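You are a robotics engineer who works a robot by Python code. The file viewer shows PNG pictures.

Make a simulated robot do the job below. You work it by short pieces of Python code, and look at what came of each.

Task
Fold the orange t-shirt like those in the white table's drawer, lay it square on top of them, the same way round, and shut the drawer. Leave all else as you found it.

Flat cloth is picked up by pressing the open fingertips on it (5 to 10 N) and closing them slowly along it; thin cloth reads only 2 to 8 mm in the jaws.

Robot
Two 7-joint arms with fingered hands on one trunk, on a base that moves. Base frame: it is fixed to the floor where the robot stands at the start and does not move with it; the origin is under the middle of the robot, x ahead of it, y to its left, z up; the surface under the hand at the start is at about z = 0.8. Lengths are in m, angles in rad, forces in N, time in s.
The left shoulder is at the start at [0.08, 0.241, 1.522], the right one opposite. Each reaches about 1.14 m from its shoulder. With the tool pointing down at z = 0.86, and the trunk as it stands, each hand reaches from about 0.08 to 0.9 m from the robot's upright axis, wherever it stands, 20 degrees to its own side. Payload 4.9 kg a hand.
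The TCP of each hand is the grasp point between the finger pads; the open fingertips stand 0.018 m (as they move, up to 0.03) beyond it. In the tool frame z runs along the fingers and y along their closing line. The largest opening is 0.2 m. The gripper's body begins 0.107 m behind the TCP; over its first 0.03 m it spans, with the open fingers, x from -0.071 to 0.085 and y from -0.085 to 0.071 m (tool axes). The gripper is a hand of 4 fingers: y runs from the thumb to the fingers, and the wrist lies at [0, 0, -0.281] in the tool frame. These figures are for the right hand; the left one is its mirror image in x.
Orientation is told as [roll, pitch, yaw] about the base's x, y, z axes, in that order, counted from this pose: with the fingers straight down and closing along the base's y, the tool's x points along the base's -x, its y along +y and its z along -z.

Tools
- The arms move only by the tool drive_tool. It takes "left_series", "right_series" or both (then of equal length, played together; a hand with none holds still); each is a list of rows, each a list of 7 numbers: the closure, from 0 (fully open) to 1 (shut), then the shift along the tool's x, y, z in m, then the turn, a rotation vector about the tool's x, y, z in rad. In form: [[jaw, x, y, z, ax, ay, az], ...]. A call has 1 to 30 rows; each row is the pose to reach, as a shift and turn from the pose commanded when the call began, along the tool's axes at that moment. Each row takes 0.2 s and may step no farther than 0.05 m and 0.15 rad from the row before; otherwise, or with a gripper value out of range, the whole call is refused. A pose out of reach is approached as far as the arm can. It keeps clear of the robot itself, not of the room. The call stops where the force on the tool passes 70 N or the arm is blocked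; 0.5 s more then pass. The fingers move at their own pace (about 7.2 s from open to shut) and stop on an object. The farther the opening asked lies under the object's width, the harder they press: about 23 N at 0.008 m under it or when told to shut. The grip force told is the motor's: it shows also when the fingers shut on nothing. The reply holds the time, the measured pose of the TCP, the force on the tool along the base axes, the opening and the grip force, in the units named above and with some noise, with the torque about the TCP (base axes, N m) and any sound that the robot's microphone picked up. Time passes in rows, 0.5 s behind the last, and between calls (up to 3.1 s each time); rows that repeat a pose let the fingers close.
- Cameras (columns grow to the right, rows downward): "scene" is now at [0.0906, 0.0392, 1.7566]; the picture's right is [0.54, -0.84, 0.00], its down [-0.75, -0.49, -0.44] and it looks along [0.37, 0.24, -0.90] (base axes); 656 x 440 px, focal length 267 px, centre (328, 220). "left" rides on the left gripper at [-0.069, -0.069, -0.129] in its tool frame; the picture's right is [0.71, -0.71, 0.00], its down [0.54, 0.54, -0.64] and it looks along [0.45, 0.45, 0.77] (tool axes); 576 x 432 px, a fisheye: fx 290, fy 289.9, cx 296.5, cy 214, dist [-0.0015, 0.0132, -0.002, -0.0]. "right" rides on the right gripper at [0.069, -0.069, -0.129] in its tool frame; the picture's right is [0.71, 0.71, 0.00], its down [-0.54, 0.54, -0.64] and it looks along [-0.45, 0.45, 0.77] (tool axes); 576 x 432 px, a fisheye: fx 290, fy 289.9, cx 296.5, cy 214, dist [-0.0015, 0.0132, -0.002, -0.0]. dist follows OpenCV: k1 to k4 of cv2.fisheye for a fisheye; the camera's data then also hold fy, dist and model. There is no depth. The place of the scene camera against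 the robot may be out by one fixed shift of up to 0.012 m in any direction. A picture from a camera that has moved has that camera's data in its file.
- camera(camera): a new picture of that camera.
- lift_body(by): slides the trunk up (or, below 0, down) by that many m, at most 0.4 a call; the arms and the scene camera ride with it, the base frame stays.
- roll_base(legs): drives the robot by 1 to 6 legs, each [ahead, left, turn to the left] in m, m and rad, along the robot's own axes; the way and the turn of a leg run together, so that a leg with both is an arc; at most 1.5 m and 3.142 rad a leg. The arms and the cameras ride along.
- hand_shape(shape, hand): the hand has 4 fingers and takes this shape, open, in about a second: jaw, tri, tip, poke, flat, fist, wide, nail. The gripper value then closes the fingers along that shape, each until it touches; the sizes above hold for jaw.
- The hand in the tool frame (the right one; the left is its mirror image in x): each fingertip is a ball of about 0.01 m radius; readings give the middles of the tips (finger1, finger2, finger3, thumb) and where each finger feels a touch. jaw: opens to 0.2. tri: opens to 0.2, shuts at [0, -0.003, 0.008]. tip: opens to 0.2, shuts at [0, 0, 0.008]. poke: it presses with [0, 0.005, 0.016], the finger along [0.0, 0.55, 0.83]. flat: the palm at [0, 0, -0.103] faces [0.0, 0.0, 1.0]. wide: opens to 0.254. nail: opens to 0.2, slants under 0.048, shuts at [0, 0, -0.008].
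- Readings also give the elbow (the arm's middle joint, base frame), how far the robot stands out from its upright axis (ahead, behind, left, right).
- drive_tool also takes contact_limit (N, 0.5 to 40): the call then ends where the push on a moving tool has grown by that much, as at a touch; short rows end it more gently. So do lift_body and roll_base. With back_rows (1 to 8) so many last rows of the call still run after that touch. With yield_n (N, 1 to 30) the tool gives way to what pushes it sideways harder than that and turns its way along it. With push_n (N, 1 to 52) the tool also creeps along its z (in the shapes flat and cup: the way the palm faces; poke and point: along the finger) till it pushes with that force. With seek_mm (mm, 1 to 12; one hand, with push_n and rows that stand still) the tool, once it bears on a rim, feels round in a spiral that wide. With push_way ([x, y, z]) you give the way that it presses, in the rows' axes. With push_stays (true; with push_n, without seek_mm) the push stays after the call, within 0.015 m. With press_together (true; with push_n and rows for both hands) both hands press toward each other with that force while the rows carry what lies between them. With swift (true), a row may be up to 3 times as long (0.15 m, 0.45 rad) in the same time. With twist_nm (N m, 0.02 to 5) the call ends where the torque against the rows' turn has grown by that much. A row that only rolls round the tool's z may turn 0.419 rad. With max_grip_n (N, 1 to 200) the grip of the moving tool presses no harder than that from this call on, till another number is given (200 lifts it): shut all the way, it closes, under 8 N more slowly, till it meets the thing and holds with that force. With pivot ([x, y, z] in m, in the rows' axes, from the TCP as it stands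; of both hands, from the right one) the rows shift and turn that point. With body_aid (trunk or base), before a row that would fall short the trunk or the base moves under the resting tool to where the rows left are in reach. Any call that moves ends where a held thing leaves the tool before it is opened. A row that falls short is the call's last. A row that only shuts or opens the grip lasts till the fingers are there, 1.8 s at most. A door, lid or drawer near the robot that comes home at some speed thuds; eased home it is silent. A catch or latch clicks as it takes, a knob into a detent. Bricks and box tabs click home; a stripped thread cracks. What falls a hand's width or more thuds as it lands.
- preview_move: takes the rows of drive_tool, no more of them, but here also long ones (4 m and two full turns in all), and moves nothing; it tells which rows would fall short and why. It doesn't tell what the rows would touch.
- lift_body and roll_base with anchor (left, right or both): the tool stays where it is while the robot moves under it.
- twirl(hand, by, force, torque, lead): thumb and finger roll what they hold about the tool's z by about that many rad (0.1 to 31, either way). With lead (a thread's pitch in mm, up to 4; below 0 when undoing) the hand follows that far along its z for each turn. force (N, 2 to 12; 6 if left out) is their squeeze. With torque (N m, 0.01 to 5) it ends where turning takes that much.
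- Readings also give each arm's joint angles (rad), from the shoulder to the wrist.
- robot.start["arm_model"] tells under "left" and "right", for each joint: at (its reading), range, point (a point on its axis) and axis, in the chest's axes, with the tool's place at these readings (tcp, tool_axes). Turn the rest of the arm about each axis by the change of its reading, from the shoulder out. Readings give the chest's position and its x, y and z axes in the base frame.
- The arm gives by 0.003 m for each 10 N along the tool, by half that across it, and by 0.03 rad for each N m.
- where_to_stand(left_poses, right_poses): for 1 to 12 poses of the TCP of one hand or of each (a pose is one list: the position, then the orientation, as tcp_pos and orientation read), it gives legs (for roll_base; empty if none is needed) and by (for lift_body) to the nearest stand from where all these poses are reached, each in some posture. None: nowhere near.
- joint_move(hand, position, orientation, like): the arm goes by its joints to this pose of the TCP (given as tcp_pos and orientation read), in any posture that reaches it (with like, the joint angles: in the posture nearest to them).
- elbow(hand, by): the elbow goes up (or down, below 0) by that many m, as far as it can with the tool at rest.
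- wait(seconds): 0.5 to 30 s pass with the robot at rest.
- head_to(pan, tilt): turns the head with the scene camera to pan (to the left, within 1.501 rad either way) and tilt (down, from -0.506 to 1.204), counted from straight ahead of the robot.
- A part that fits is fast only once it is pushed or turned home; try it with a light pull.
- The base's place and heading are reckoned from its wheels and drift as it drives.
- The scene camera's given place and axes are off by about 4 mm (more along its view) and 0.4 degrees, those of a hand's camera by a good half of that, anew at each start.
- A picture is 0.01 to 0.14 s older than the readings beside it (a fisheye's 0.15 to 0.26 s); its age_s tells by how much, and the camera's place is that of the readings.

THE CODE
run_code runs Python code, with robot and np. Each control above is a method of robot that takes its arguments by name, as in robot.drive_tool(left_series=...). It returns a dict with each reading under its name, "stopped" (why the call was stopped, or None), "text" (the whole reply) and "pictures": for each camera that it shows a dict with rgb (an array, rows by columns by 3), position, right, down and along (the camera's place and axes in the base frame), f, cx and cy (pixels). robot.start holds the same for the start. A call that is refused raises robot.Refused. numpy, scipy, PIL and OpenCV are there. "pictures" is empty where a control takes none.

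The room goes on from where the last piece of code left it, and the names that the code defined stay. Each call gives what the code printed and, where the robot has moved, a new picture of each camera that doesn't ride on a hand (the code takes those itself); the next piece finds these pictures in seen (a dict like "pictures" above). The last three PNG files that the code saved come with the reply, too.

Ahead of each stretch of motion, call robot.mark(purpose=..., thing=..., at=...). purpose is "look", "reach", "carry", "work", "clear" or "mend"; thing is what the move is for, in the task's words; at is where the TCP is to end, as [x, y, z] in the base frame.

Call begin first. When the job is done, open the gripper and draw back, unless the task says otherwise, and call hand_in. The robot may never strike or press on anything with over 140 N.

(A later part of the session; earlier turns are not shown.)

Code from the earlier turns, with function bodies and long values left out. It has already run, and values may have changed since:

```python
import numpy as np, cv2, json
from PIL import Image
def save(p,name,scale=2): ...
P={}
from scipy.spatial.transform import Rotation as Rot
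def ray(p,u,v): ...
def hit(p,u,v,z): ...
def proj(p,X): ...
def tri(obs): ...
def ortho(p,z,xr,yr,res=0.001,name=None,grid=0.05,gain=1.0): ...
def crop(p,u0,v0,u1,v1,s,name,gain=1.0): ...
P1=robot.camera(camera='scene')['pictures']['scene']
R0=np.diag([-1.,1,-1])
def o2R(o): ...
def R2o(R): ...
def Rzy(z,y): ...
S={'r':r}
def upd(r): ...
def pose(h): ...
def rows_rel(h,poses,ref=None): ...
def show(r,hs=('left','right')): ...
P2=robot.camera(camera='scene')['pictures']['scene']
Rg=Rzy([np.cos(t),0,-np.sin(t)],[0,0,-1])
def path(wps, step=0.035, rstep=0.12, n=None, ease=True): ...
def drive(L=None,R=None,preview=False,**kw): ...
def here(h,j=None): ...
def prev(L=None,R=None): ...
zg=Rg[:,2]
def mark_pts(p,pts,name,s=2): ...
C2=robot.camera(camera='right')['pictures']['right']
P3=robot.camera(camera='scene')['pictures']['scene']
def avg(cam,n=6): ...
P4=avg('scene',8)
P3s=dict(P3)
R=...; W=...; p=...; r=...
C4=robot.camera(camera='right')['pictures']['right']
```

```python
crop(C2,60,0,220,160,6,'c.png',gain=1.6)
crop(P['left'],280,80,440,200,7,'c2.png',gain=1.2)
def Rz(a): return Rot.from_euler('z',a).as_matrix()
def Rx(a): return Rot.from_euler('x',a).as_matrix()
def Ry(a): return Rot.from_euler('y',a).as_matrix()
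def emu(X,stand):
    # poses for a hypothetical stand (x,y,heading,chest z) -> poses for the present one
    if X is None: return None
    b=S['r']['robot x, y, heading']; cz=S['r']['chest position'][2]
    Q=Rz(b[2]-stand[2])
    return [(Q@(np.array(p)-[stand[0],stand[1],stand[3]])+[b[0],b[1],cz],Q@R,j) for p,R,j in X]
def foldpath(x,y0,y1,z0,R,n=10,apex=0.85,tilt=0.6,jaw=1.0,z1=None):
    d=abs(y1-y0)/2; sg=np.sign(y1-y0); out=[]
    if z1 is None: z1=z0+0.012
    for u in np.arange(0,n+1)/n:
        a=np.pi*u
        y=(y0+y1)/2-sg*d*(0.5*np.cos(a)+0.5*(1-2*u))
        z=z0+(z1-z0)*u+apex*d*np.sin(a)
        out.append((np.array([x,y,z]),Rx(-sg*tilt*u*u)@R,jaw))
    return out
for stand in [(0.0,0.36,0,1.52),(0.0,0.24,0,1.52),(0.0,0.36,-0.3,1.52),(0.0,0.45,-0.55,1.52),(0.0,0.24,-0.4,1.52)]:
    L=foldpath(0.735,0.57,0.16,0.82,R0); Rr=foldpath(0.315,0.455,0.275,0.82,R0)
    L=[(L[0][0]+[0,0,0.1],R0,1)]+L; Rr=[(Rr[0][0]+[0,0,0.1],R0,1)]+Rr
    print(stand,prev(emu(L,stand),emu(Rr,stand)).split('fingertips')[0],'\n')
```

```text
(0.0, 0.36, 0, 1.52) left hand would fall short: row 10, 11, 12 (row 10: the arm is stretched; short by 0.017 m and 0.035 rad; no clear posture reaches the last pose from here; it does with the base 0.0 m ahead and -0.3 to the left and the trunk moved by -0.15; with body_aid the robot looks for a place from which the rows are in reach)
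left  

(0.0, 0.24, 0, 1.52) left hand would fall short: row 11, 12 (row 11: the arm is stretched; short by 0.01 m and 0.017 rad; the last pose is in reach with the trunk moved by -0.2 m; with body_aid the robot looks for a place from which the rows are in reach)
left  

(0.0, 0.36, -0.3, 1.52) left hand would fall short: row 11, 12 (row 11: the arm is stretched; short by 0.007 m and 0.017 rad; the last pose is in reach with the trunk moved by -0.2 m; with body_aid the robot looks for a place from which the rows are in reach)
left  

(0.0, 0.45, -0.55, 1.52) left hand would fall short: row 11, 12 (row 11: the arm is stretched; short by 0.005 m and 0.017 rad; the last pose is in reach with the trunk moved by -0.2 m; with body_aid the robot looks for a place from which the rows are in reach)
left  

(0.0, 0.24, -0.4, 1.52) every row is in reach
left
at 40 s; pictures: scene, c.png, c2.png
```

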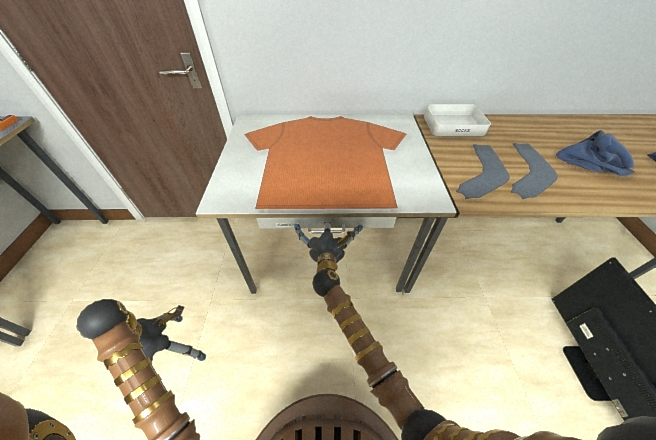

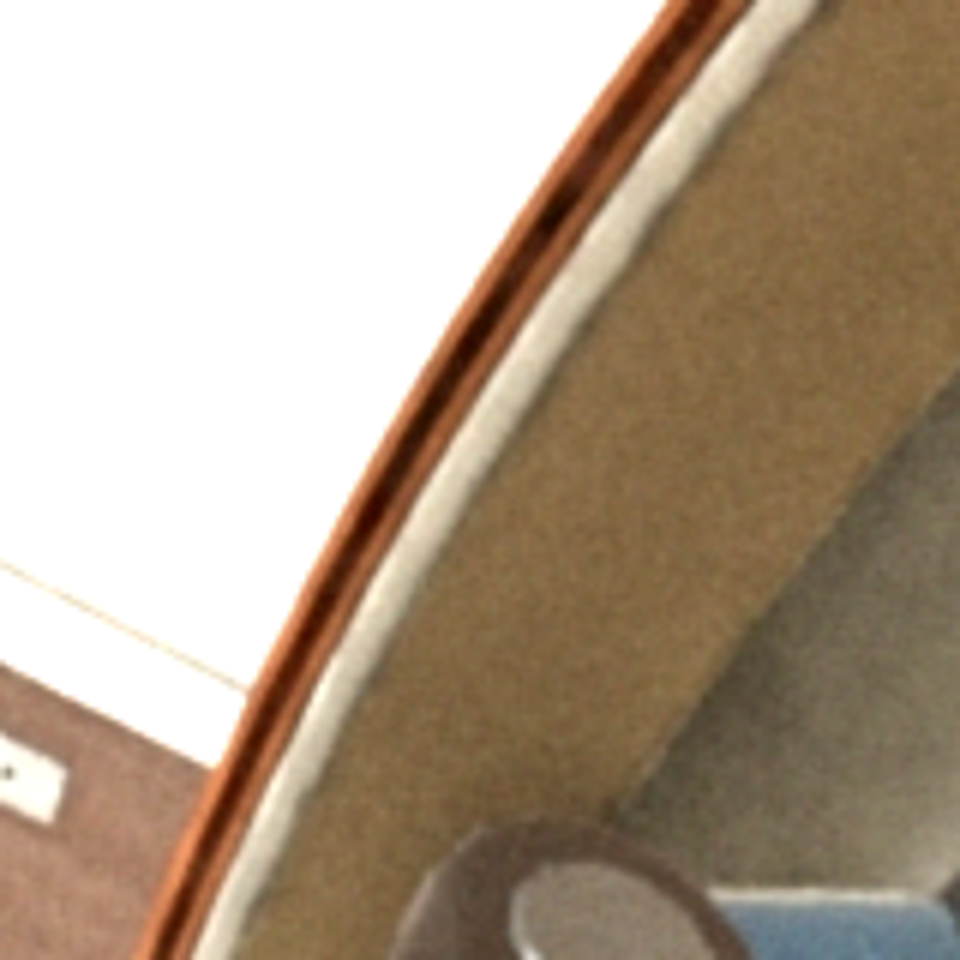

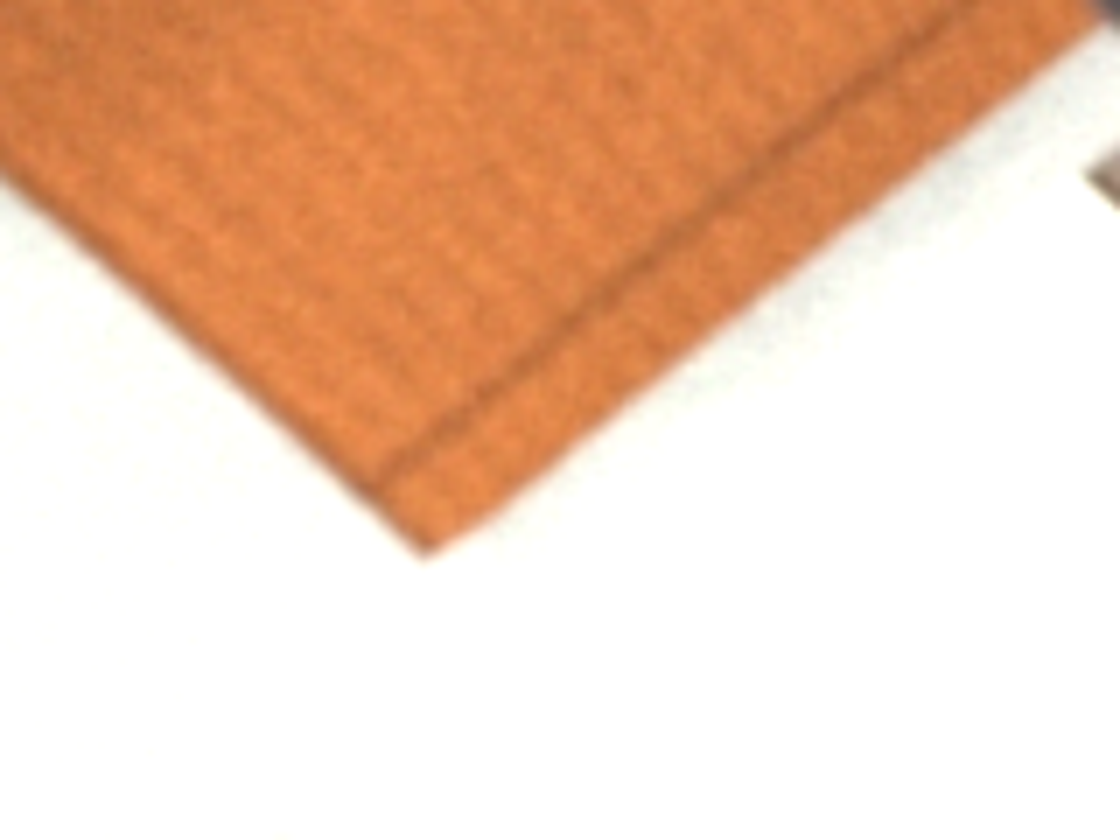

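```python
def short(t): 
    t=t.split('fingertips')[0]; return t[:420].replace('\n',' / ')
for stand in [(0.0,0.24,0,1.47),(0.0,0.24,0,1.42),(0.0,0.24,0,1.37),(0.0,0.24,-0.2,1.45)]:
    L=foldpath(0.735,0.57,0.16,0.82,R0); Rr=foldpath(0.315,0.455,0.275,0.82,R0)
    L=[(L[0][0]+[0,0,0.05],R0,1)]+L; Rr=[(Rr[0][0]+[0,0,0.05],R0,1)]+Rr
    print(stand,short(prev(emu(L,stand),emu(Rr,stand))))
    def half(y,R):
        out=[]
        for u in np.arange(11)/10:
            a=np.pi*u
            out.append((np.array([0.595+0.275*(0.5*np.cos(a)+0.5*(1-2*u)),y,0.825+0.24*np.sin(a)]),R,1))
        return out
    print('   half',short(prev(emu(half(0.34,Rz(0.78)@R0),stand),emu(half(0.14,Rz(0.78)@R0),stand))))
```

```text
(0.0, 0.24, 0, 1.47) left hand would fall short: row 12 (row 12: the arm is stretched; short by 0.045 m and 0.087 rad; the last pose is in reach with the trunk moved by -0.15 m; with body_aid the robot looks for a place from which the rows are in reach) / left 
   half left hand would fall short: row 1, 5, 6, 7, 8, 9, 10, 11 (row 1: the arm is stretched; short by 0.022 m and 0.017 rad; another posture of the arm reaches the last pose; with body_aid the robot looks for a place from which the rows are in reach) / right hand would fall short: row 1 (row 1: the arm is stretched; short by 0.008 m and 0.052 rad; another posture of the arm reaches the last pose; with body_aid the robot look
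(0.0, 0.24, 0, 1.42) left hand would fall short: row 1, 2, 3, 4, 5, 6, 7, 8, 9, 10, 11, 12 (row 1: joint 1 at its end (1 is at the shoulder); short by 0.152 m and 0.0 rad; the last pose is in reach with the trunk moved by -0.1 m; with body_aid the robot looks for a place from which the rows are in reach) / right hand would fall short: row 1, 4, 5, 6, 7, 8, 9 (row 1: joint 1, 6 at its end (1 is at the shoulder); short by 0.036 m and 0.14 ra
   half left hand would fall short: row 4, 5, 6, 7, 8, 9, 10, 11 (row 4: joint 6, 7 at its end (1 is at the shoulder); short by 0.018 m and 0.0 rad; another posture of the arm reaches the last pose; with body_aid the robot looks for a place from which the rows are in reach) / left 
(0.0, 0.24, 0, 1.37) left hand would fall short: row 1, 2, 3, 4, 5, 6, 7, 8, 9, 10, 11, 12 (row 1: joint 1 at its end (1 is at the shoulder); short by 0.159 m and 0.0 rad; the last pose is in reach with the trunk moved by -0.05 m; with body_aid the robot looks for a place from which the rows are in reach) / right hand would fall short: row 1, 2, 3, 4, 5, 6, 7, 8, 9, 10, 11, 12 (row 1: joint 1, 6 at its end (1 is at the shoulder); short by 
   half left hand would fall short: row 1, 2, 3, 4, 5, 6, 7, 8, 9, 10, 11 (row 1: joint 1 at its end (1 is at the shoulder); short by 0.374 m and 0.436 rad; another posture of the arm reaches the last pose; with body_aid the robot looks for a place from which the rows are in reach) / left 
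(0.0, 0.24, -0.2, 1.45) every row is in reach / left 
   half left hand would fall short: row 4, 5, 6, 7, 8, 9, 10, 11 (row 4: joint 6, 7 at its end (1 is at the shoulder); short by 0.028 m and 0.0 rad; another posture of the arm reaches the last pose; with body_aid the robot looks for a place from which the rows are in reach) / right hand would fall short: row 1, 2, 10, 11 (row 1: the arm is stretched; short by 0.022 m and 0.192 rad; another posture of the arm reaches the last p
at 40 s; pictures: scene
```

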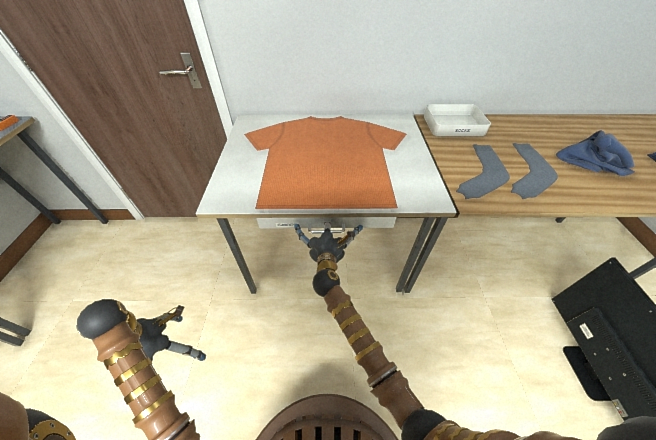

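```python
print('rim',tri([(P1,327,405.5),(P2,327,394)]))
crop(P4,240,370,420,440,7,'c2.png',gain=1.5)
def sil(p,u,v,c):
    d=ray(p,u,v); o=np.array(p['position']); s=-((o[:2]-c)@d[:2])/(d[:2]@d[:2]); X=o+s*d; return round(np.linalg.norm(X[:2]-c),3),round(X[2],3)
c0=np.array([-0.0045,0.001])
for uv in [(1060,312),(1100,350),(1148,398),(875,208),(905,235)]: print(uv,sil(P['left'],uv[0]/2,uv[1]/2,c0))
for uv in [(870,82),(940,50),(970,10),(835,45),(900,25)]: print('R',uv,sil(P['right'],uv[0]/2,uv[1]/2,c0))
crop(P['left'],420,0,576,260,4,'c.png',gain=1.5)
crop(P['right'],380,0,520,70,8,'c3.png',gain=1.5)
AM=robot.start['arm_model']
def fk(h,q):
    m=AM[h]; R=np.eye(3); t=np.zeros(3); pts=[]; axs=[]
    for i in range(7):
        a=np.array(m['axis'][i]); a/=np.linalg.norm(a); p=np.array(m['point'][i])
        pts.append(R@p+t); axs.append(R@a)
        Q=Rot.from_rotvec(a*(q[i]-m['at'][i])).as_matrix()
        t=t+R@(p-Q@p); R=R@Q
    return R@np.array(m['tcp'])+t, R@np.array(m['tool_axes']).T, np.array(pts), np.array(axs)
for h in ('left','right'):
    p,R,pts,_=fk(h,S['r'][h+'_joint angles']); print(p+S['r']['chest position'],R2o(R),np.linalg.norm(pts[3]-pts[1]),np.linalg.norm(pts[5]-pts[3]))
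```

```text
rim (array([-0.21319529,  0.23106202,  0.41448227]), [array([0.1, 0.3]), array([-0.1, -0.4])])
(1060, 312) (np.float64(0.229), np.float64(0.617))
(1100, 350) (np.float64(0.229), np.float64(0.69))
(1148, 398) (np.float64(0.228), np.float64(0.767))
(875, 208) (np.float64(0.285), np.float64(0.224))
(905, 235) (np.float64(0.287), np.float64(0.336))
R (870, 82) (np.float64(0.251), np.float64(0.579))
R (940, 50) (np.float64(0.209), np.float64(0.616))
R (970, 10) (np.float64(0.172), np.float64(0.62))
R (835, 45) (np.float64(0.224), np.float64(0.421))
R (900, 25) (np.float64(0.193), np.float64(0.522))
[-0.15215662  0.70943092  0.62702744] [ 0.00023047 -0.00250229 -0.00106362] 0.44914755284202734 0.41489748117313013
[0.28341323 0.23668892 0.69676626] [-1.31288773 -0.0042102   1.57083937] 0.4491332566141435 0.4148916822169912
at 40 s; pictures: c2.png, c.png, c3.png
```

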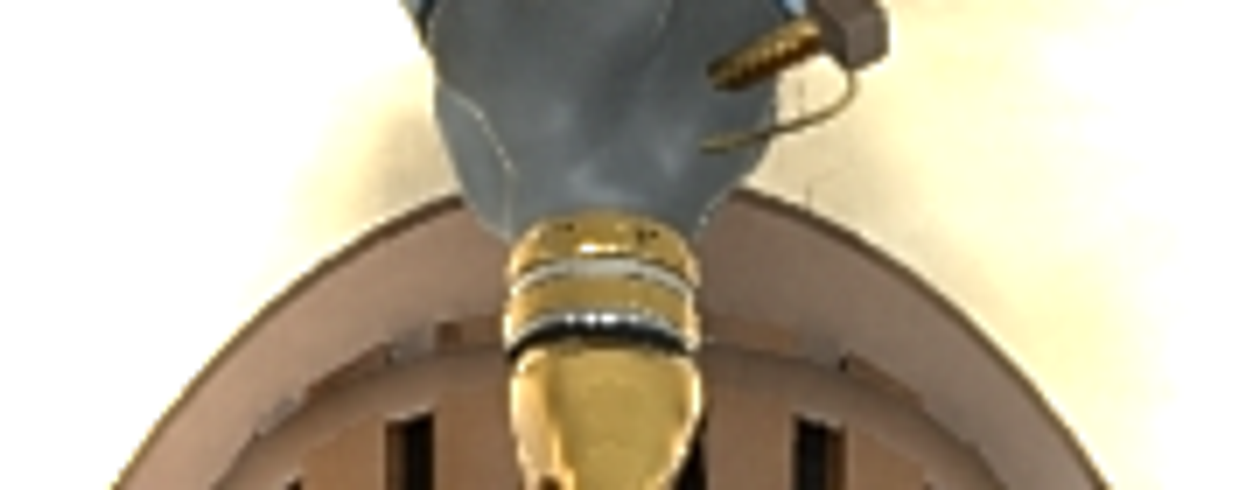

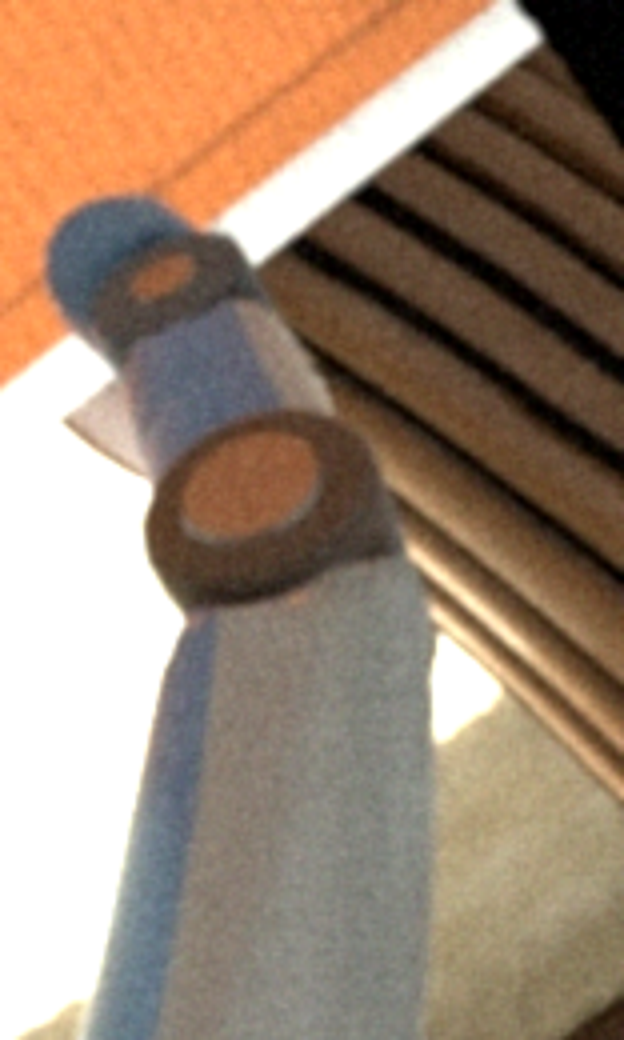

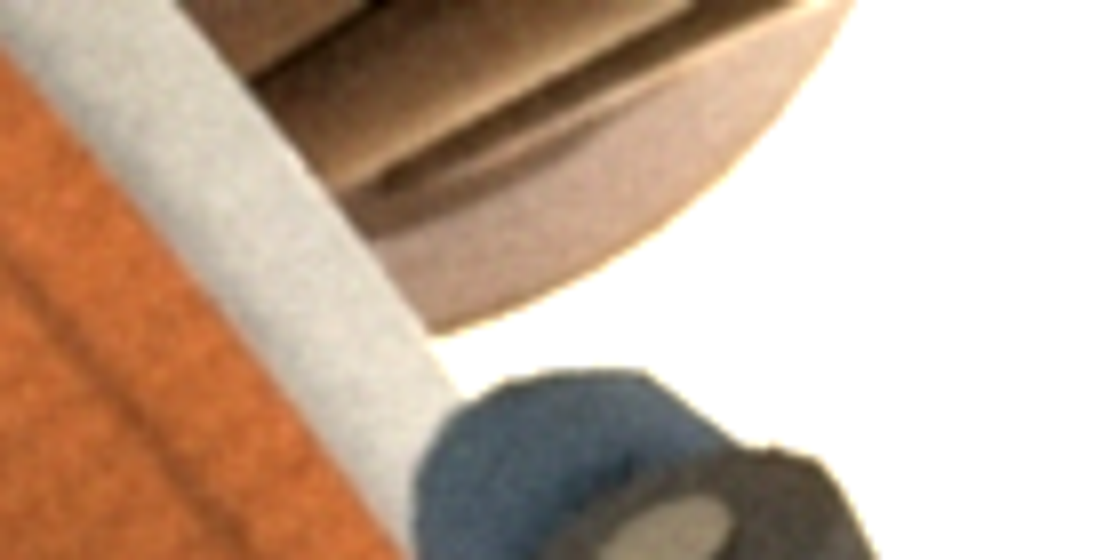

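```python
b=S['r']['robot x, y, heading']
for z in (0.62,0.82,0.9):
    X=[(np.array([b[0]+d,b[1]+0.03,z]),Ry(-0.0)@R0,1.0) for d in np.arange(0.5,0.1,-0.02)]
    X=[(np.array([0.1,0.237,z]),Rg,1.0)]+X
    print(z,short(prev(R=X)))
p=robot.camera(camera='left')['pictures']['left']; save(p,'c.png')
```

```text
0.62 every row is in reach / right 
0.82 right hand would fall short: row 3, 4, 5, 6, 7, 8, 9, 10, 11, 12, 13, 14, 15, 16, 17, 18, 19, 20, 21 (row 3: the arm would meet the other arm; short by 0.017 m and 0.0 rad; the last pose is in reach with the trunk moved by 0.1 m; with body_aid the robot looks for a place from which the rows are in reach) / right 
0.9 right hand would fall short: row 2, 3, 4, 5, 6, 7, 8, 9, 10, 11, 12, 13, 14, 15, 16, 17, 18, 19, 20, 21 (row 2: the arm would meet the other arm; short by 0.013 m and 0.297 rad; the last pose is in reach with the trunk moved by 0.15 m; with body_aid the robot looks for a place from which the rows are in reach) / right
at 40 s; pictures: scene, c.png
```

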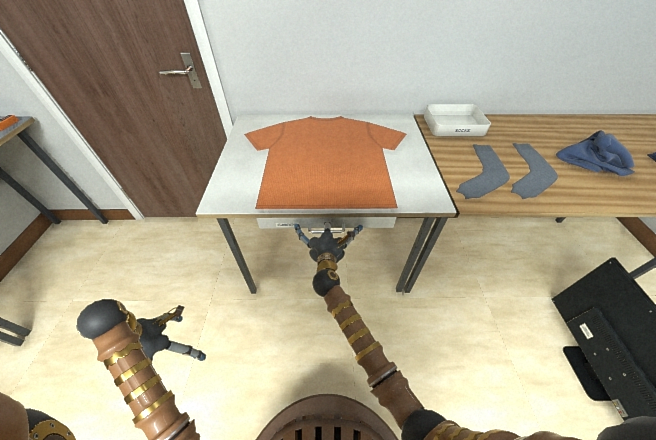

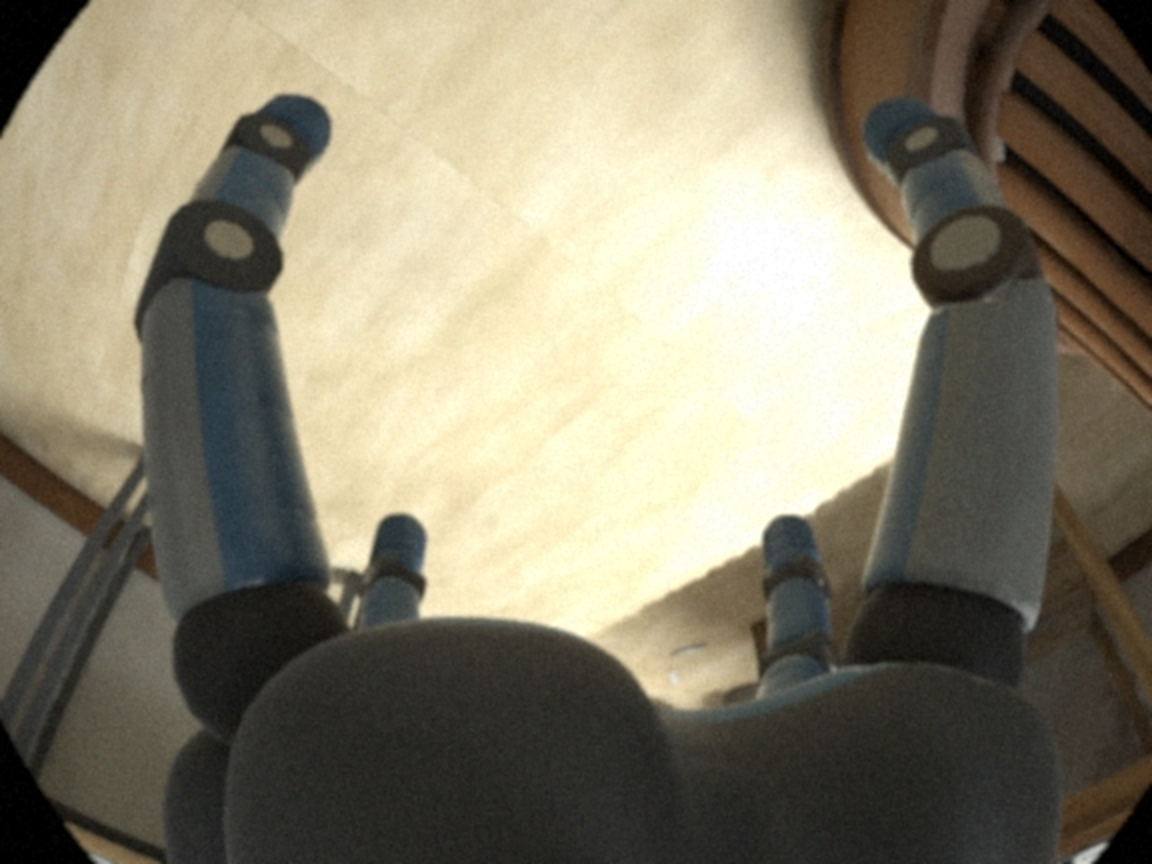

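```python
robot.mark(purpose="clear",thing="drawer handle",at=[-0.06,0.26,0.62])
p,R=pose('right')
RV90=Rz(np.pi/2)@R0
W=[(p-zg*0.002*min(i+1,3),R,0.82) for i in range(6)]
W+=path([(p-zg*0.006,R,0.82),(p-zg*0.07,R,0.8),(np.array([-0.06,0.26,0.62]),RV90,0.78)],step=0.035)
pl,Rl=pose('left')
WL=[(pl,Rl,0.75)]*len(W)
print(len(W),short(prev(WL,W)))
r=drive(WL,W); show(r)
robot.mark(purpose="reach",thing="orange t-shirt (left sleeve and hem corner)",at=[0.75,0.57,0.82])
r=upd(robot.lift_body(by=0.28)); show(r)
for stand in [(-0.005,0.24,0,1.50),(-0.005,0.24,-0.2,1.50),(-0.005,0.30,-0.25,1.50),(-0.005,0.36,-0.3,1.50),(-0.005,0.36,-0.5,1.50)]:
    L=foldpath(0.75,0.555,0.175,0.82,Rz(-0.2)@R0,tilt=0.5); Rr=foldpath(0.335,0.47,0.265,0.82,RV90,tilt=0)
    L=[(L[0][0]+[0,0.02,0.08],L[0][1],1)]+L; Rr=[(Rr[0][0]+[0,0,0.08],RV90,1)]+Rr
    print(stand,short(prev(emu(L,stand),emu(Rr,stand))))
```

```text
22 every row is in reach / left 
t 45.0 stopped None base [-0.4851, 0.2263, -0.002] chest [-0.4841, 0.2279, 1.2221]
left [-0.1524, 0.7103, 0.626] [-0.002, 0.0, 0.0] F [0.5, 0.6, -0.2] w 0.0505 grip 0.0 q [0.642, -0.19, 0.105, 2.185, 0.023, -1.995, 0.834] elb [-0.444, 0.445, 0.775]
right [-0.0593, 0.261, 0.6208] [-0.002, 0.005, 1.569] F [0.4, 0.8, 2.0] w 0.0428 grip 0.1 q [-0.602, 0.01, -0.073, 1.97, -0.005, -1.981, -2.466] elb [-0.37, 0.014, 0.776]
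  | left joints allow a turn about the tool's z of: [4.014, -2.269]
  | right joints allow a turn about the tool's z of: [5.411, -0.524]
t 48.9 stopped None base [-0.4851, 0.2263, -0.002] chest [-0.4835, 0.2282, 1.5015]
left [-0.1527, 0.7103, 0.9052] [-0.002, 0.0, 0.0] F [0.6, -1.4, 0.8] w 0.0505 grip 0.1 q [0.644, -0.192, 0.105, 2.187, 0.023, -1.995, 0.834] elb [-0.445, 0.444, 1.055]
right [-0.059, 0.2612, 0.9] [-0.002, 0.005, 1.569] F [-1.1, 2.1, 0.3] w 0.0428 grip 0.1 q [-0.661, 0.01, -0.012, 1.97, -0.005, -1.981, -2.466] elb [-0.37, 0.014, 1.055]
(-0.005, 0.24, 0, 1.5) left hand would fall short: row 12 (row 12: the arm is stretched; short by 0.05 m and 0.087 rad; the last pose is in reach with the trunk moved by -0.15 m; with body_aid the robot looks for a place from which the rows are in reach) / left 
(-0.005, 0.24, -0.2, 1.5) every row is in reach / left 
(-0.005, 0.3, -0.25, 1.5) left hand would fall short: row 12 (row 12: the arm is stretched; short by 0.022 m and 0.035 rad; the last pose is in reach with the trunk moved by -0.05 m; with body_aid the robot looks for a place from which the rows are in reach) / left 
(-0.005, 0.36, -0.3, 1.5) left hand would fall short: row 12 (row 12: the arm is stretched; short by 0.045 m and 0.087 rad; the last pose is in reach with the trunk moved by -0.15 m; with body_aid the robot looks for a place from which the rows are in reach) / left 
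(-0.005, 0.36, -0.5, 1.5) every row is in reach / left
at 49 s; pictures: scene
```

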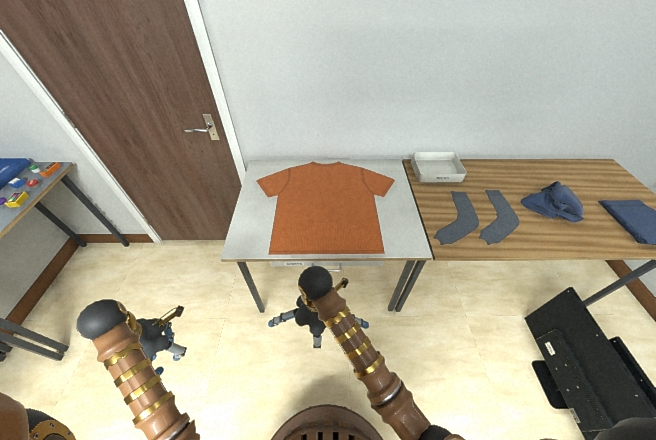

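```python
def leg_to(x,y,th):
    b=S['r']['robot x, y, heading']; d=th-b[2]
    v=(Rz(-b[2]-d/2)@np.array([x-b[0],y-b[1],0]))[:2]/np.sinc(d/2/np.pi)
    return [float(v[0]),float(v[1]),float(d)]
r=upd(robot.roll_base(legs=[leg_to(-0.015,0.235,-0.28)])); show(r)
r=upd(robot.head_to(pan=0.28,tilt=1.1))
def ortho(p,z,xr,yr,res=0.001,name=None,grid=0.05,gain=1.0,pts=()):
    xs=np.arange(xr[1],xr[0],-res); ys=np.arange(yr[1],yr[0],-res)
    Y,X=np.meshgrid(ys,xs)
    uv=(proj(p,np.stack([X,Y,np.full_like(X,z)],-1))-0.5).astype(np.float32)
    im=cv2.remap(p['rgb'],uv[...,0],uv[...,1],cv2.INTER_CUBIC)
    im=np.clip(im*float(gain),0,255).astype(np.uint8)
    raw=im.copy()
    if grid:
        ov=im.copy()
        for x in np.arange(np.ceil(xr[0]/grid)*grid,xr[1],grid):
            r=int(round((xr[1]-x)/res)); cv2.line(ov,(0,r),(im.shape[1],r),(0,255,255),1)
        for y in np.arange(np.ceil(yr[0]/grid)*grid,yr[1],grid):
            c=int(round((yr[1]-y)/res)); cv2.line(ov,(c,0),(c,im.shape[0]),(0,255,255),1)
        im=cv2.addWeighted(ov,0.25,im,0.75,0)
        for x in np.arange(np.ceil(xr[0]/grid)*grid,xr[1],grid):
            r=int(round((xr[1]-x)/res)); cv2.putText(im,'%.2f'%x,(0,r),0,0.4,(0,0,255),1)
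        for y in np.arange(np.ceil(yr[0]/grid)*grid,yr[1],grid):
            c=int(round((yr[1]-y)/res)); cv2.putText(im,'%.2f'%y,(c-15,12),0,0.4,(0,0,255),1)
    for q in pts: cv2.circle(im,(int((yr[1]-q[1])/res),int((xr[1]-q[0])/res)),int(0.01/res),(0,255,0),1)
    if name: Image.fromarray(im).save(name)
    return raw
P5=avg('scene',4); ortho(P5,0.803,(0.15,1.05),(-0.3,0.8),name='o.png')
```

```text
t 52.2 stopped None base [-0.0206, 0.2339, -0.263] chest [-0.0205, 0.2388, 1.5017]
left [0.4256, 0.6166, 0.9064] [-0.002, 0.0, -0.265] F [0.9, -1.5, -0.4] w 0.0505 grip 0.1 q [0.644, -0.194, 0.106, 2.189, 0.024, -1.997, 0.833] elb [0.075, 0.436, 1.055]
right [0.3976, 0.159, 0.9013] [-0.004, 0.005, 1.302] F [0.3, 0.0, 0.6] w 0.0428 grip 0.0 q [-0.663, 0.01, -0.014, 1.974, -0.005, -1.983, -2.466] elb [0.034, 0.002, 1.055]
at 53 s; pictures: scene, o.png
```

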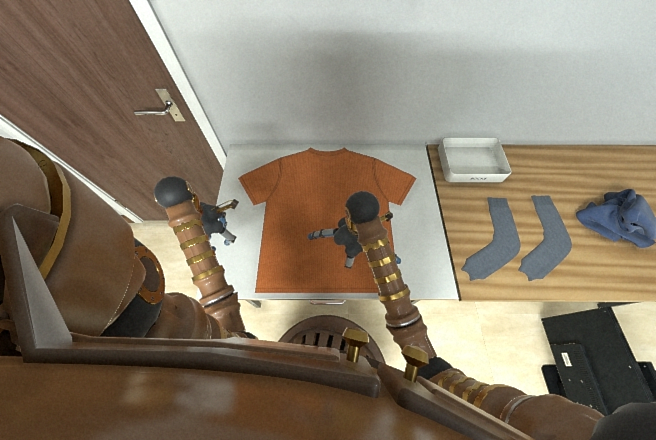

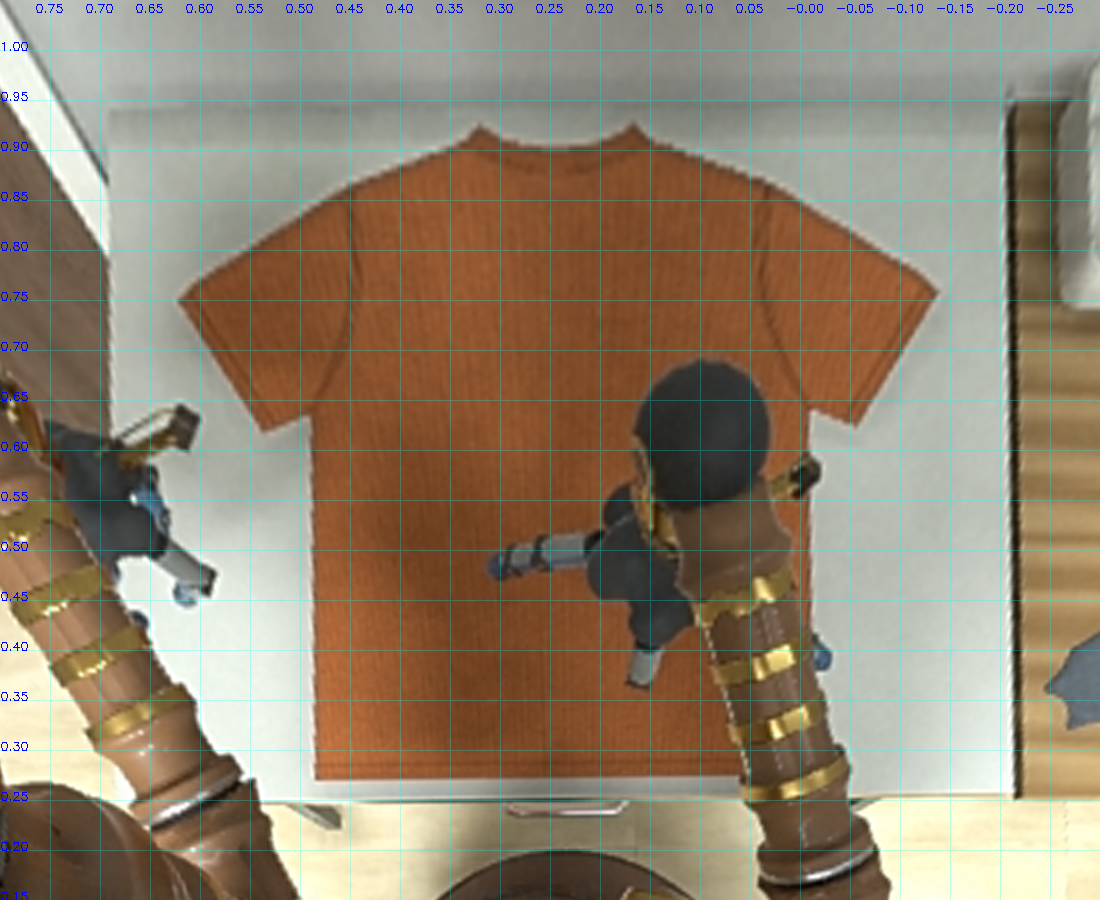

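```python
RL=Rz(-0.2)@R0; RR=Rz(np.pi/2+0.014)@R0
gl=np.array([0.738,0.573,0.822]); gr=np.array([0.319,0.469,0.822])
n=14
WL=path([here('left',0.75),(gl+[-0.05,0.005,0.07],RL,0.75),(gl+[0,0,0.03],RL,0.75)],n=n)
WR=path([here('right',0.78),(gr+[0.01,-0.05,0.06],RR,0.78),(gr+[0,0,0.03],RR,0.78)],n=n)
L=foldpath(0.738,0.555,0.185,0.82,RL,tilt=0.5); Rr=foldpath(0.335,0.469,0.262,0.82,RR,tilt=0)
print(prev(WL+L,WR+Rr))
```

```text
every row is in reach
left fingertips at the last pose, as now bent (base frame): [[0.772, 0.183, 0.821], [0.745, 0.219, 0.841], [0.704, 0.195, 0.828], [0.731, 0.159, 0.808]]
right fingertips at the last pose, as now bent (base frame): [[0.336, 0.116, 0.844], [0.303, 0.262, 0.824], [0.332, 0.408, 0.846], [0.365, 0.263, 0.824]]
at 53 s; pictures: scene
```

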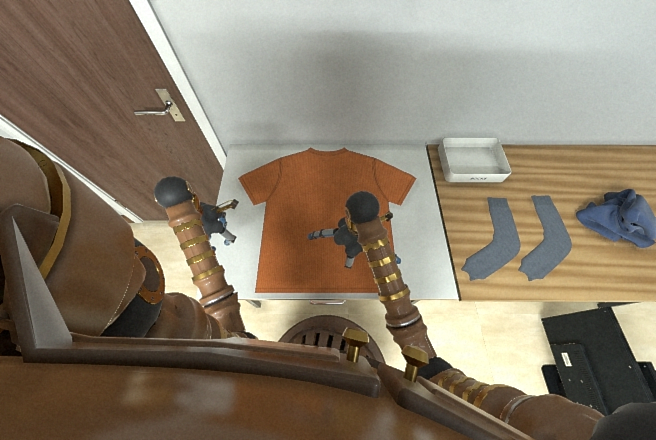

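```python
r=drive(WL,WR); show(r)
def tips(h):
    p,R=pose(h); return np.array(S['r'][h+'_fingertips'])@R.T+p
CL=robot.camera(camera='left')['pictures']['left']; CR=robot.camera(camera='right')['pictures']['right']
print(tips('left'),tips('right'))
ortho(CL,0.803,(0.6,0.9),(0.4,0.7),res=0.0004,name='l.png',pts=tips('left'),grid=0.02)
ortho(CR,0.803,(0.2,0.5),(0.3,0.6),res=0.0004,name='r.png',pts=tips('right'),grid=0.02)
```

```text
t 58.5 stopped None base [-0.0205, 0.2339, -0.263] chest [-0.0168, 0.2404, 1.5014]
left [0.7378, 0.5736, 0.8526] [0.002, 0.002, -0.197] F [-0.5, -0.3, 0.5] w 0.0505 grip 0.0 q [0.937, 0.483, -0.726, 1.339, 0.312, -1.705, 1.412] elb [0.32, 0.574, 1.12]
right [0.3185, 0.4692, 0.8523] [0.0, 0.002, 1.586] F [-0.5, 1.8, 0.9] w 0.0428 grip 0.2 q [-1.011, 0.305, -0.309, 1.496, 0.091, -1.784, -2.098] elb [0.11, 0.11, 1.087]
  | left joints allow a turn about the tool's z of: [4.887, 0.0]
  | right joints allow a turn about the tool's z of: [5.411, -1.047]
[[0.77271873 0.56623884 0.84462783]
 [0.74422622 0.60792199 0.84467063]
 [0.7035423  0.58086226 0.84437083]
 [0.73050558 0.53917781 0.84463043]] [[0.32092228 0.32304563 0.86529237]
 [0.28769163 0.46951665 0.84479842]
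 [0.316183   0.61500813 0.86540837]
 [0.34971031 0.46875924 0.84470182]]
at 59 s; pictures: scene, l.png, r.png
```

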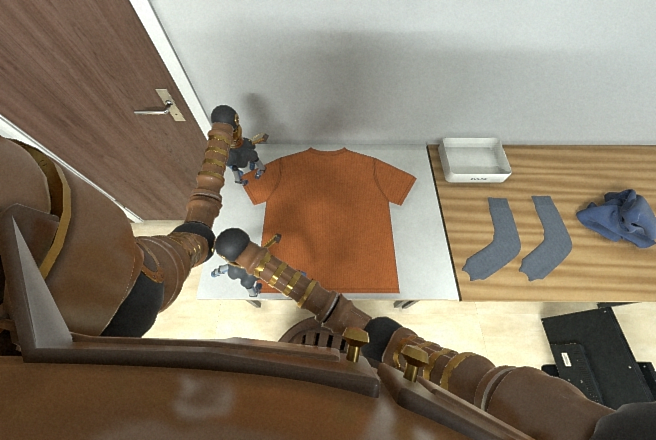

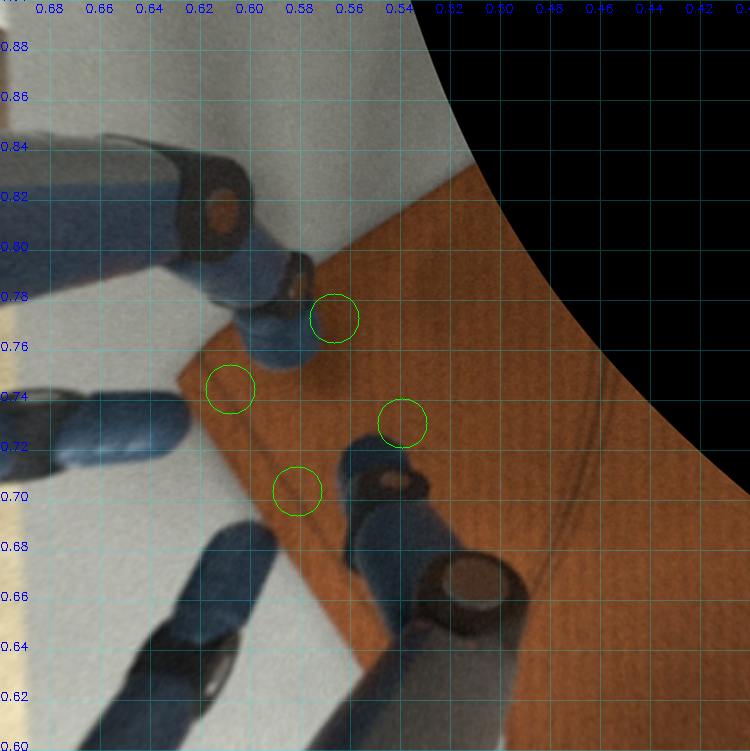

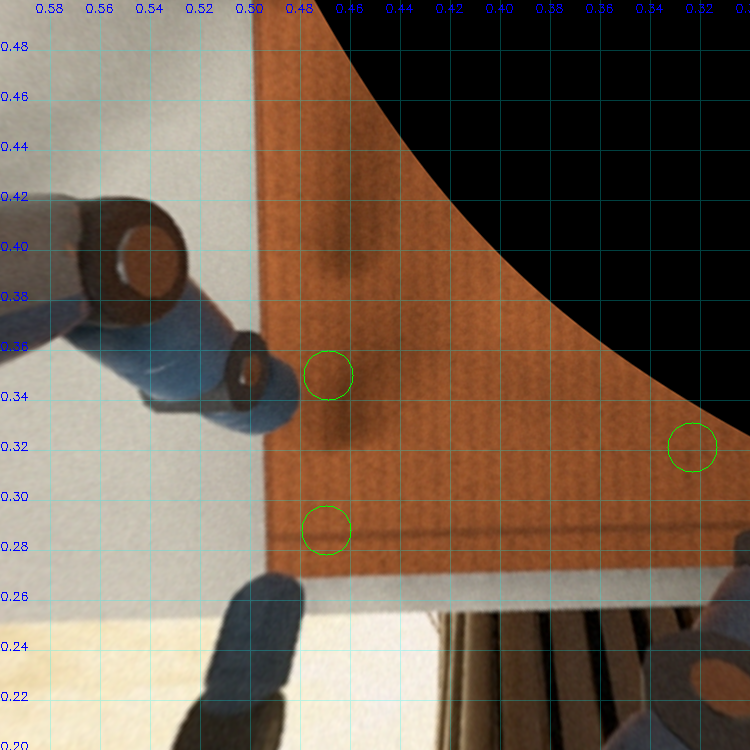

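```python
gl=np.array([0.738,0.580,0.829]); gr=np.array([0.319,0.479,0.829])
WL=path([here('left'),(gl,RL,0.75)],n=3,ease=False); WR=path([here('right'),(gr,RR,0.78)],n=3,ease=False)
r=drive(WL,WR); show(r)
r=drive([(gl,RL,0.75)]*6,[(gr,RR,0.78)]*6,push_n=6); show(r)
print(tips('left'),tips('right'))
```

```text
t 59.7 stopped None base [-0.0205, 0.2339, -0.263] chest [-0.0167, 0.2404, 1.5014]
left [0.7382, 0.5798, 0.8285] [0.002, 0.0, -0.197] F [-0.1, -1.3, 0.8] w 0.0505 grip 0.0 q [0.934, 0.48, -0.719, 1.279, 0.307, -1.648, 1.391] elb [0.32, 0.573, 1.119]
right [0.3192, 0.4786, 0.829] [0.0, 0.0, 1.586] F [-0.3, 0.3, 2.0] w 0.0428 grip 0.0 q [-1.021, 0.319, -0.316, 1.419, 0.096, -1.721, -2.087] elb [0.113, 0.115, 1.089]
  | left joints allow a turn about the tool's z of: [4.887, 0.0]
  | right joints allow a turn about the tool's z of: [5.411, -1.047]
t 61.4 stopped None base [-0.0205, 0.2339, -0.263] chest [-0.0168, 0.2404, 1.5014]
left [0.7378, 0.5799, 0.8224] [0.0, 0.002, -0.206] F [0.7, -0.5, 1.5] w 0.0505 grip 0.0 q [0.93, 0.48, -0.719, 1.265, 0.307, -1.634, 1.381] elb [0.32, 0.572, 1.119]
right [0.3192, 0.4793, 0.822] [0.0, 0.0, 1.586] F [0.2, 2.4, 2.1] w 0.0428 grip 0.0 q [-1.021, 0.321, -0.318, 1.401, 0.096, -1.703, -2.087] elb [0.1129, 0.116, 1.089]
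  | left_mean force: [0.23, -0.76, 1.16]
  | right_mean force: [-0.71, 1.39, 1.03]
  | left joints allow a turn about the tool's z of: [4.887, 0.0]
  | right joints allow a turn about the tool's z of: [5.411, -1.047]
[[0.77264784 0.57220941 0.81442862]
 [0.74453146 0.6141472  0.81440082]
 [0.70360565 0.58745404 0.81417002]
 [0.73042275 0.54711583 0.81470102]] [[0.32162267 0.33311994 0.8347    ]
 [0.2883914  0.47963165 0.8145    ]
 [0.3168834  0.62508163 0.8354    ]
 [0.35041008 0.47887444 0.8144    ]]
at 61 s; pictures: scene
```

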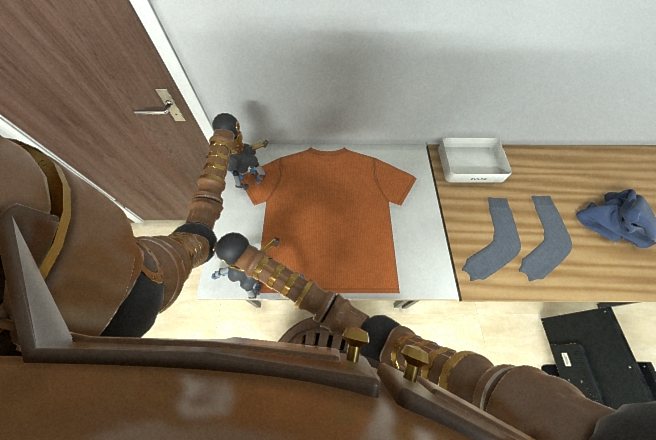

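```python
r=drive([here('left')]*8,[here('right')]*8,push_n=7); show(r)
print(tips('left'),tips('right'))
```

```text
t 63.5 stopped None base [-0.0205, 0.2339, -0.263] chest [-0.0181, 0.2397, 1.5014]
left [0.7385, 0.5805, 0.8213] [0.0, -0.002, -0.206] F [0.7, -2.3, 8.5] w 0.0488 grip 0.0 q [0.929, 0.482, -0.716, 1.257, 0.309, -1.625, 1.377] elb [0.321, 0.572, 1.12]
right [0.3192, 0.4794, 0.8202] [-0.002, 0.0, 1.586] F [0.9, 0.1, 7.2] w 0.044 grip 0.0 q [-1.021, 0.323, -0.318, 1.395, 0.098, -1.696, -2.087] elb [0.113, 0.116, 1.09]
  | left_mean force: [0.33, -1.46, 6.21]
  | right_mean force: [0.26, 0.31, 5.84]
  | left joints allow a turn about the tool's z of: [4.887, 0.0]
  | right joints allow a turn about the tool's z of: [5.411, -1.047]
[[0.77234196 0.57322392 0.81396921]
 [0.74588524 0.6143041  0.81400061]
 [0.70433814 0.58804725 0.81293002]
 [0.7311529  0.54770953 0.81359902]] [[0.32159727 0.33321955 0.83290037]
 [0.28840646 0.47973188 0.81263842]
 [0.3168566  0.62518122 0.83359977]
 [0.35042521 0.47897467 0.81266242]]
at 64 s; pictures: scene
```

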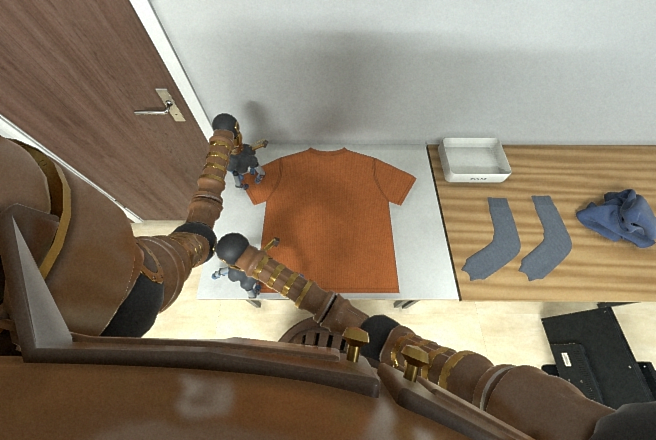

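```python
def pinch_rows(h,shift,n=12,hold=3):
    p,R,j=here(h); shift=np.array(shift,float)
    return [(p+shift*min(1,(i+1)/n),R,j+(1-j)*min(1,(i+1)/n)) for i in range(n+hold)]
r=drive(pinch_rows('left',[-0.004,-0.02,0]),pinch_rows('right',[0.018,0,0]),push_n=6); show(r)
print(tips('left'),tips('right'))
def handpics():
    global CL,CR
    CL=robot.camera(camera='left')['pictures']['left']; CR=robot.camera(camera='right')['pictures']['right']
    save(CL,'l.png'); save(CR,'r.png')
handpics()
```

```text
t 66.7 stopped stopped in row 13 (right hand): the arm was blocked (hand on the other arm); the commanded pose is now the measured one base [-0.0205, 0.2339, -0.263] chest [-0.018, 0.2397, 1.5013]
left [0.7394, 0.5676, 0.8183] [0.004, -0.007, -0.201] F [1.0, -1.3, 1.1] w 0.0227 grip 23.0 q [0.909, 0.471, -0.712, 1.264, 0.298, -1.618, 1.4] elb [0.32, 0.566, 1.117]
right [0.3314, 0.4736, 0.8233] [0.016, 0.009, 1.581] F [-3.0, 0.9, 17.5] w 0.0 grip 14.8 q [-1.002, 0.339, -0.312, 1.379, 0.11, -1.712, -2.107] elb [0.121, 0.118, 1.093]
  | left joints allow a turn about the tool's z of: [4.887, 0.0]
  | right joints allow a turn about the tool's z of: [5.411, -1.047]
  | the right wrist leant on something, up to 71 N
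  | hardest press of base, trunk or arm so far: 71 N
  | stops so far: 1
  | stopped in row 13 (right hand): the arm was blocked (hand on the other arm); the commanded pose is now the measured one
[[0.74712816 0.56541795 0.81715364]
 [0.74288876 0.57812528 0.81585318]
 [0.73119222 0.56784808 0.81713774]
 [0.73745545 0.55443611 0.81505181]] [[0.33329367 0.32753189 0.83731044]
 [0.32401134 0.47442396 0.81210809]
 [0.33041504 0.61990859 0.83497723]
 [0.33800676 0.47335664 0.81099506]]
at 67 s; hardest press of base, trunk or arm so far: 71 N; pictures: scene, l.png, r.png
```

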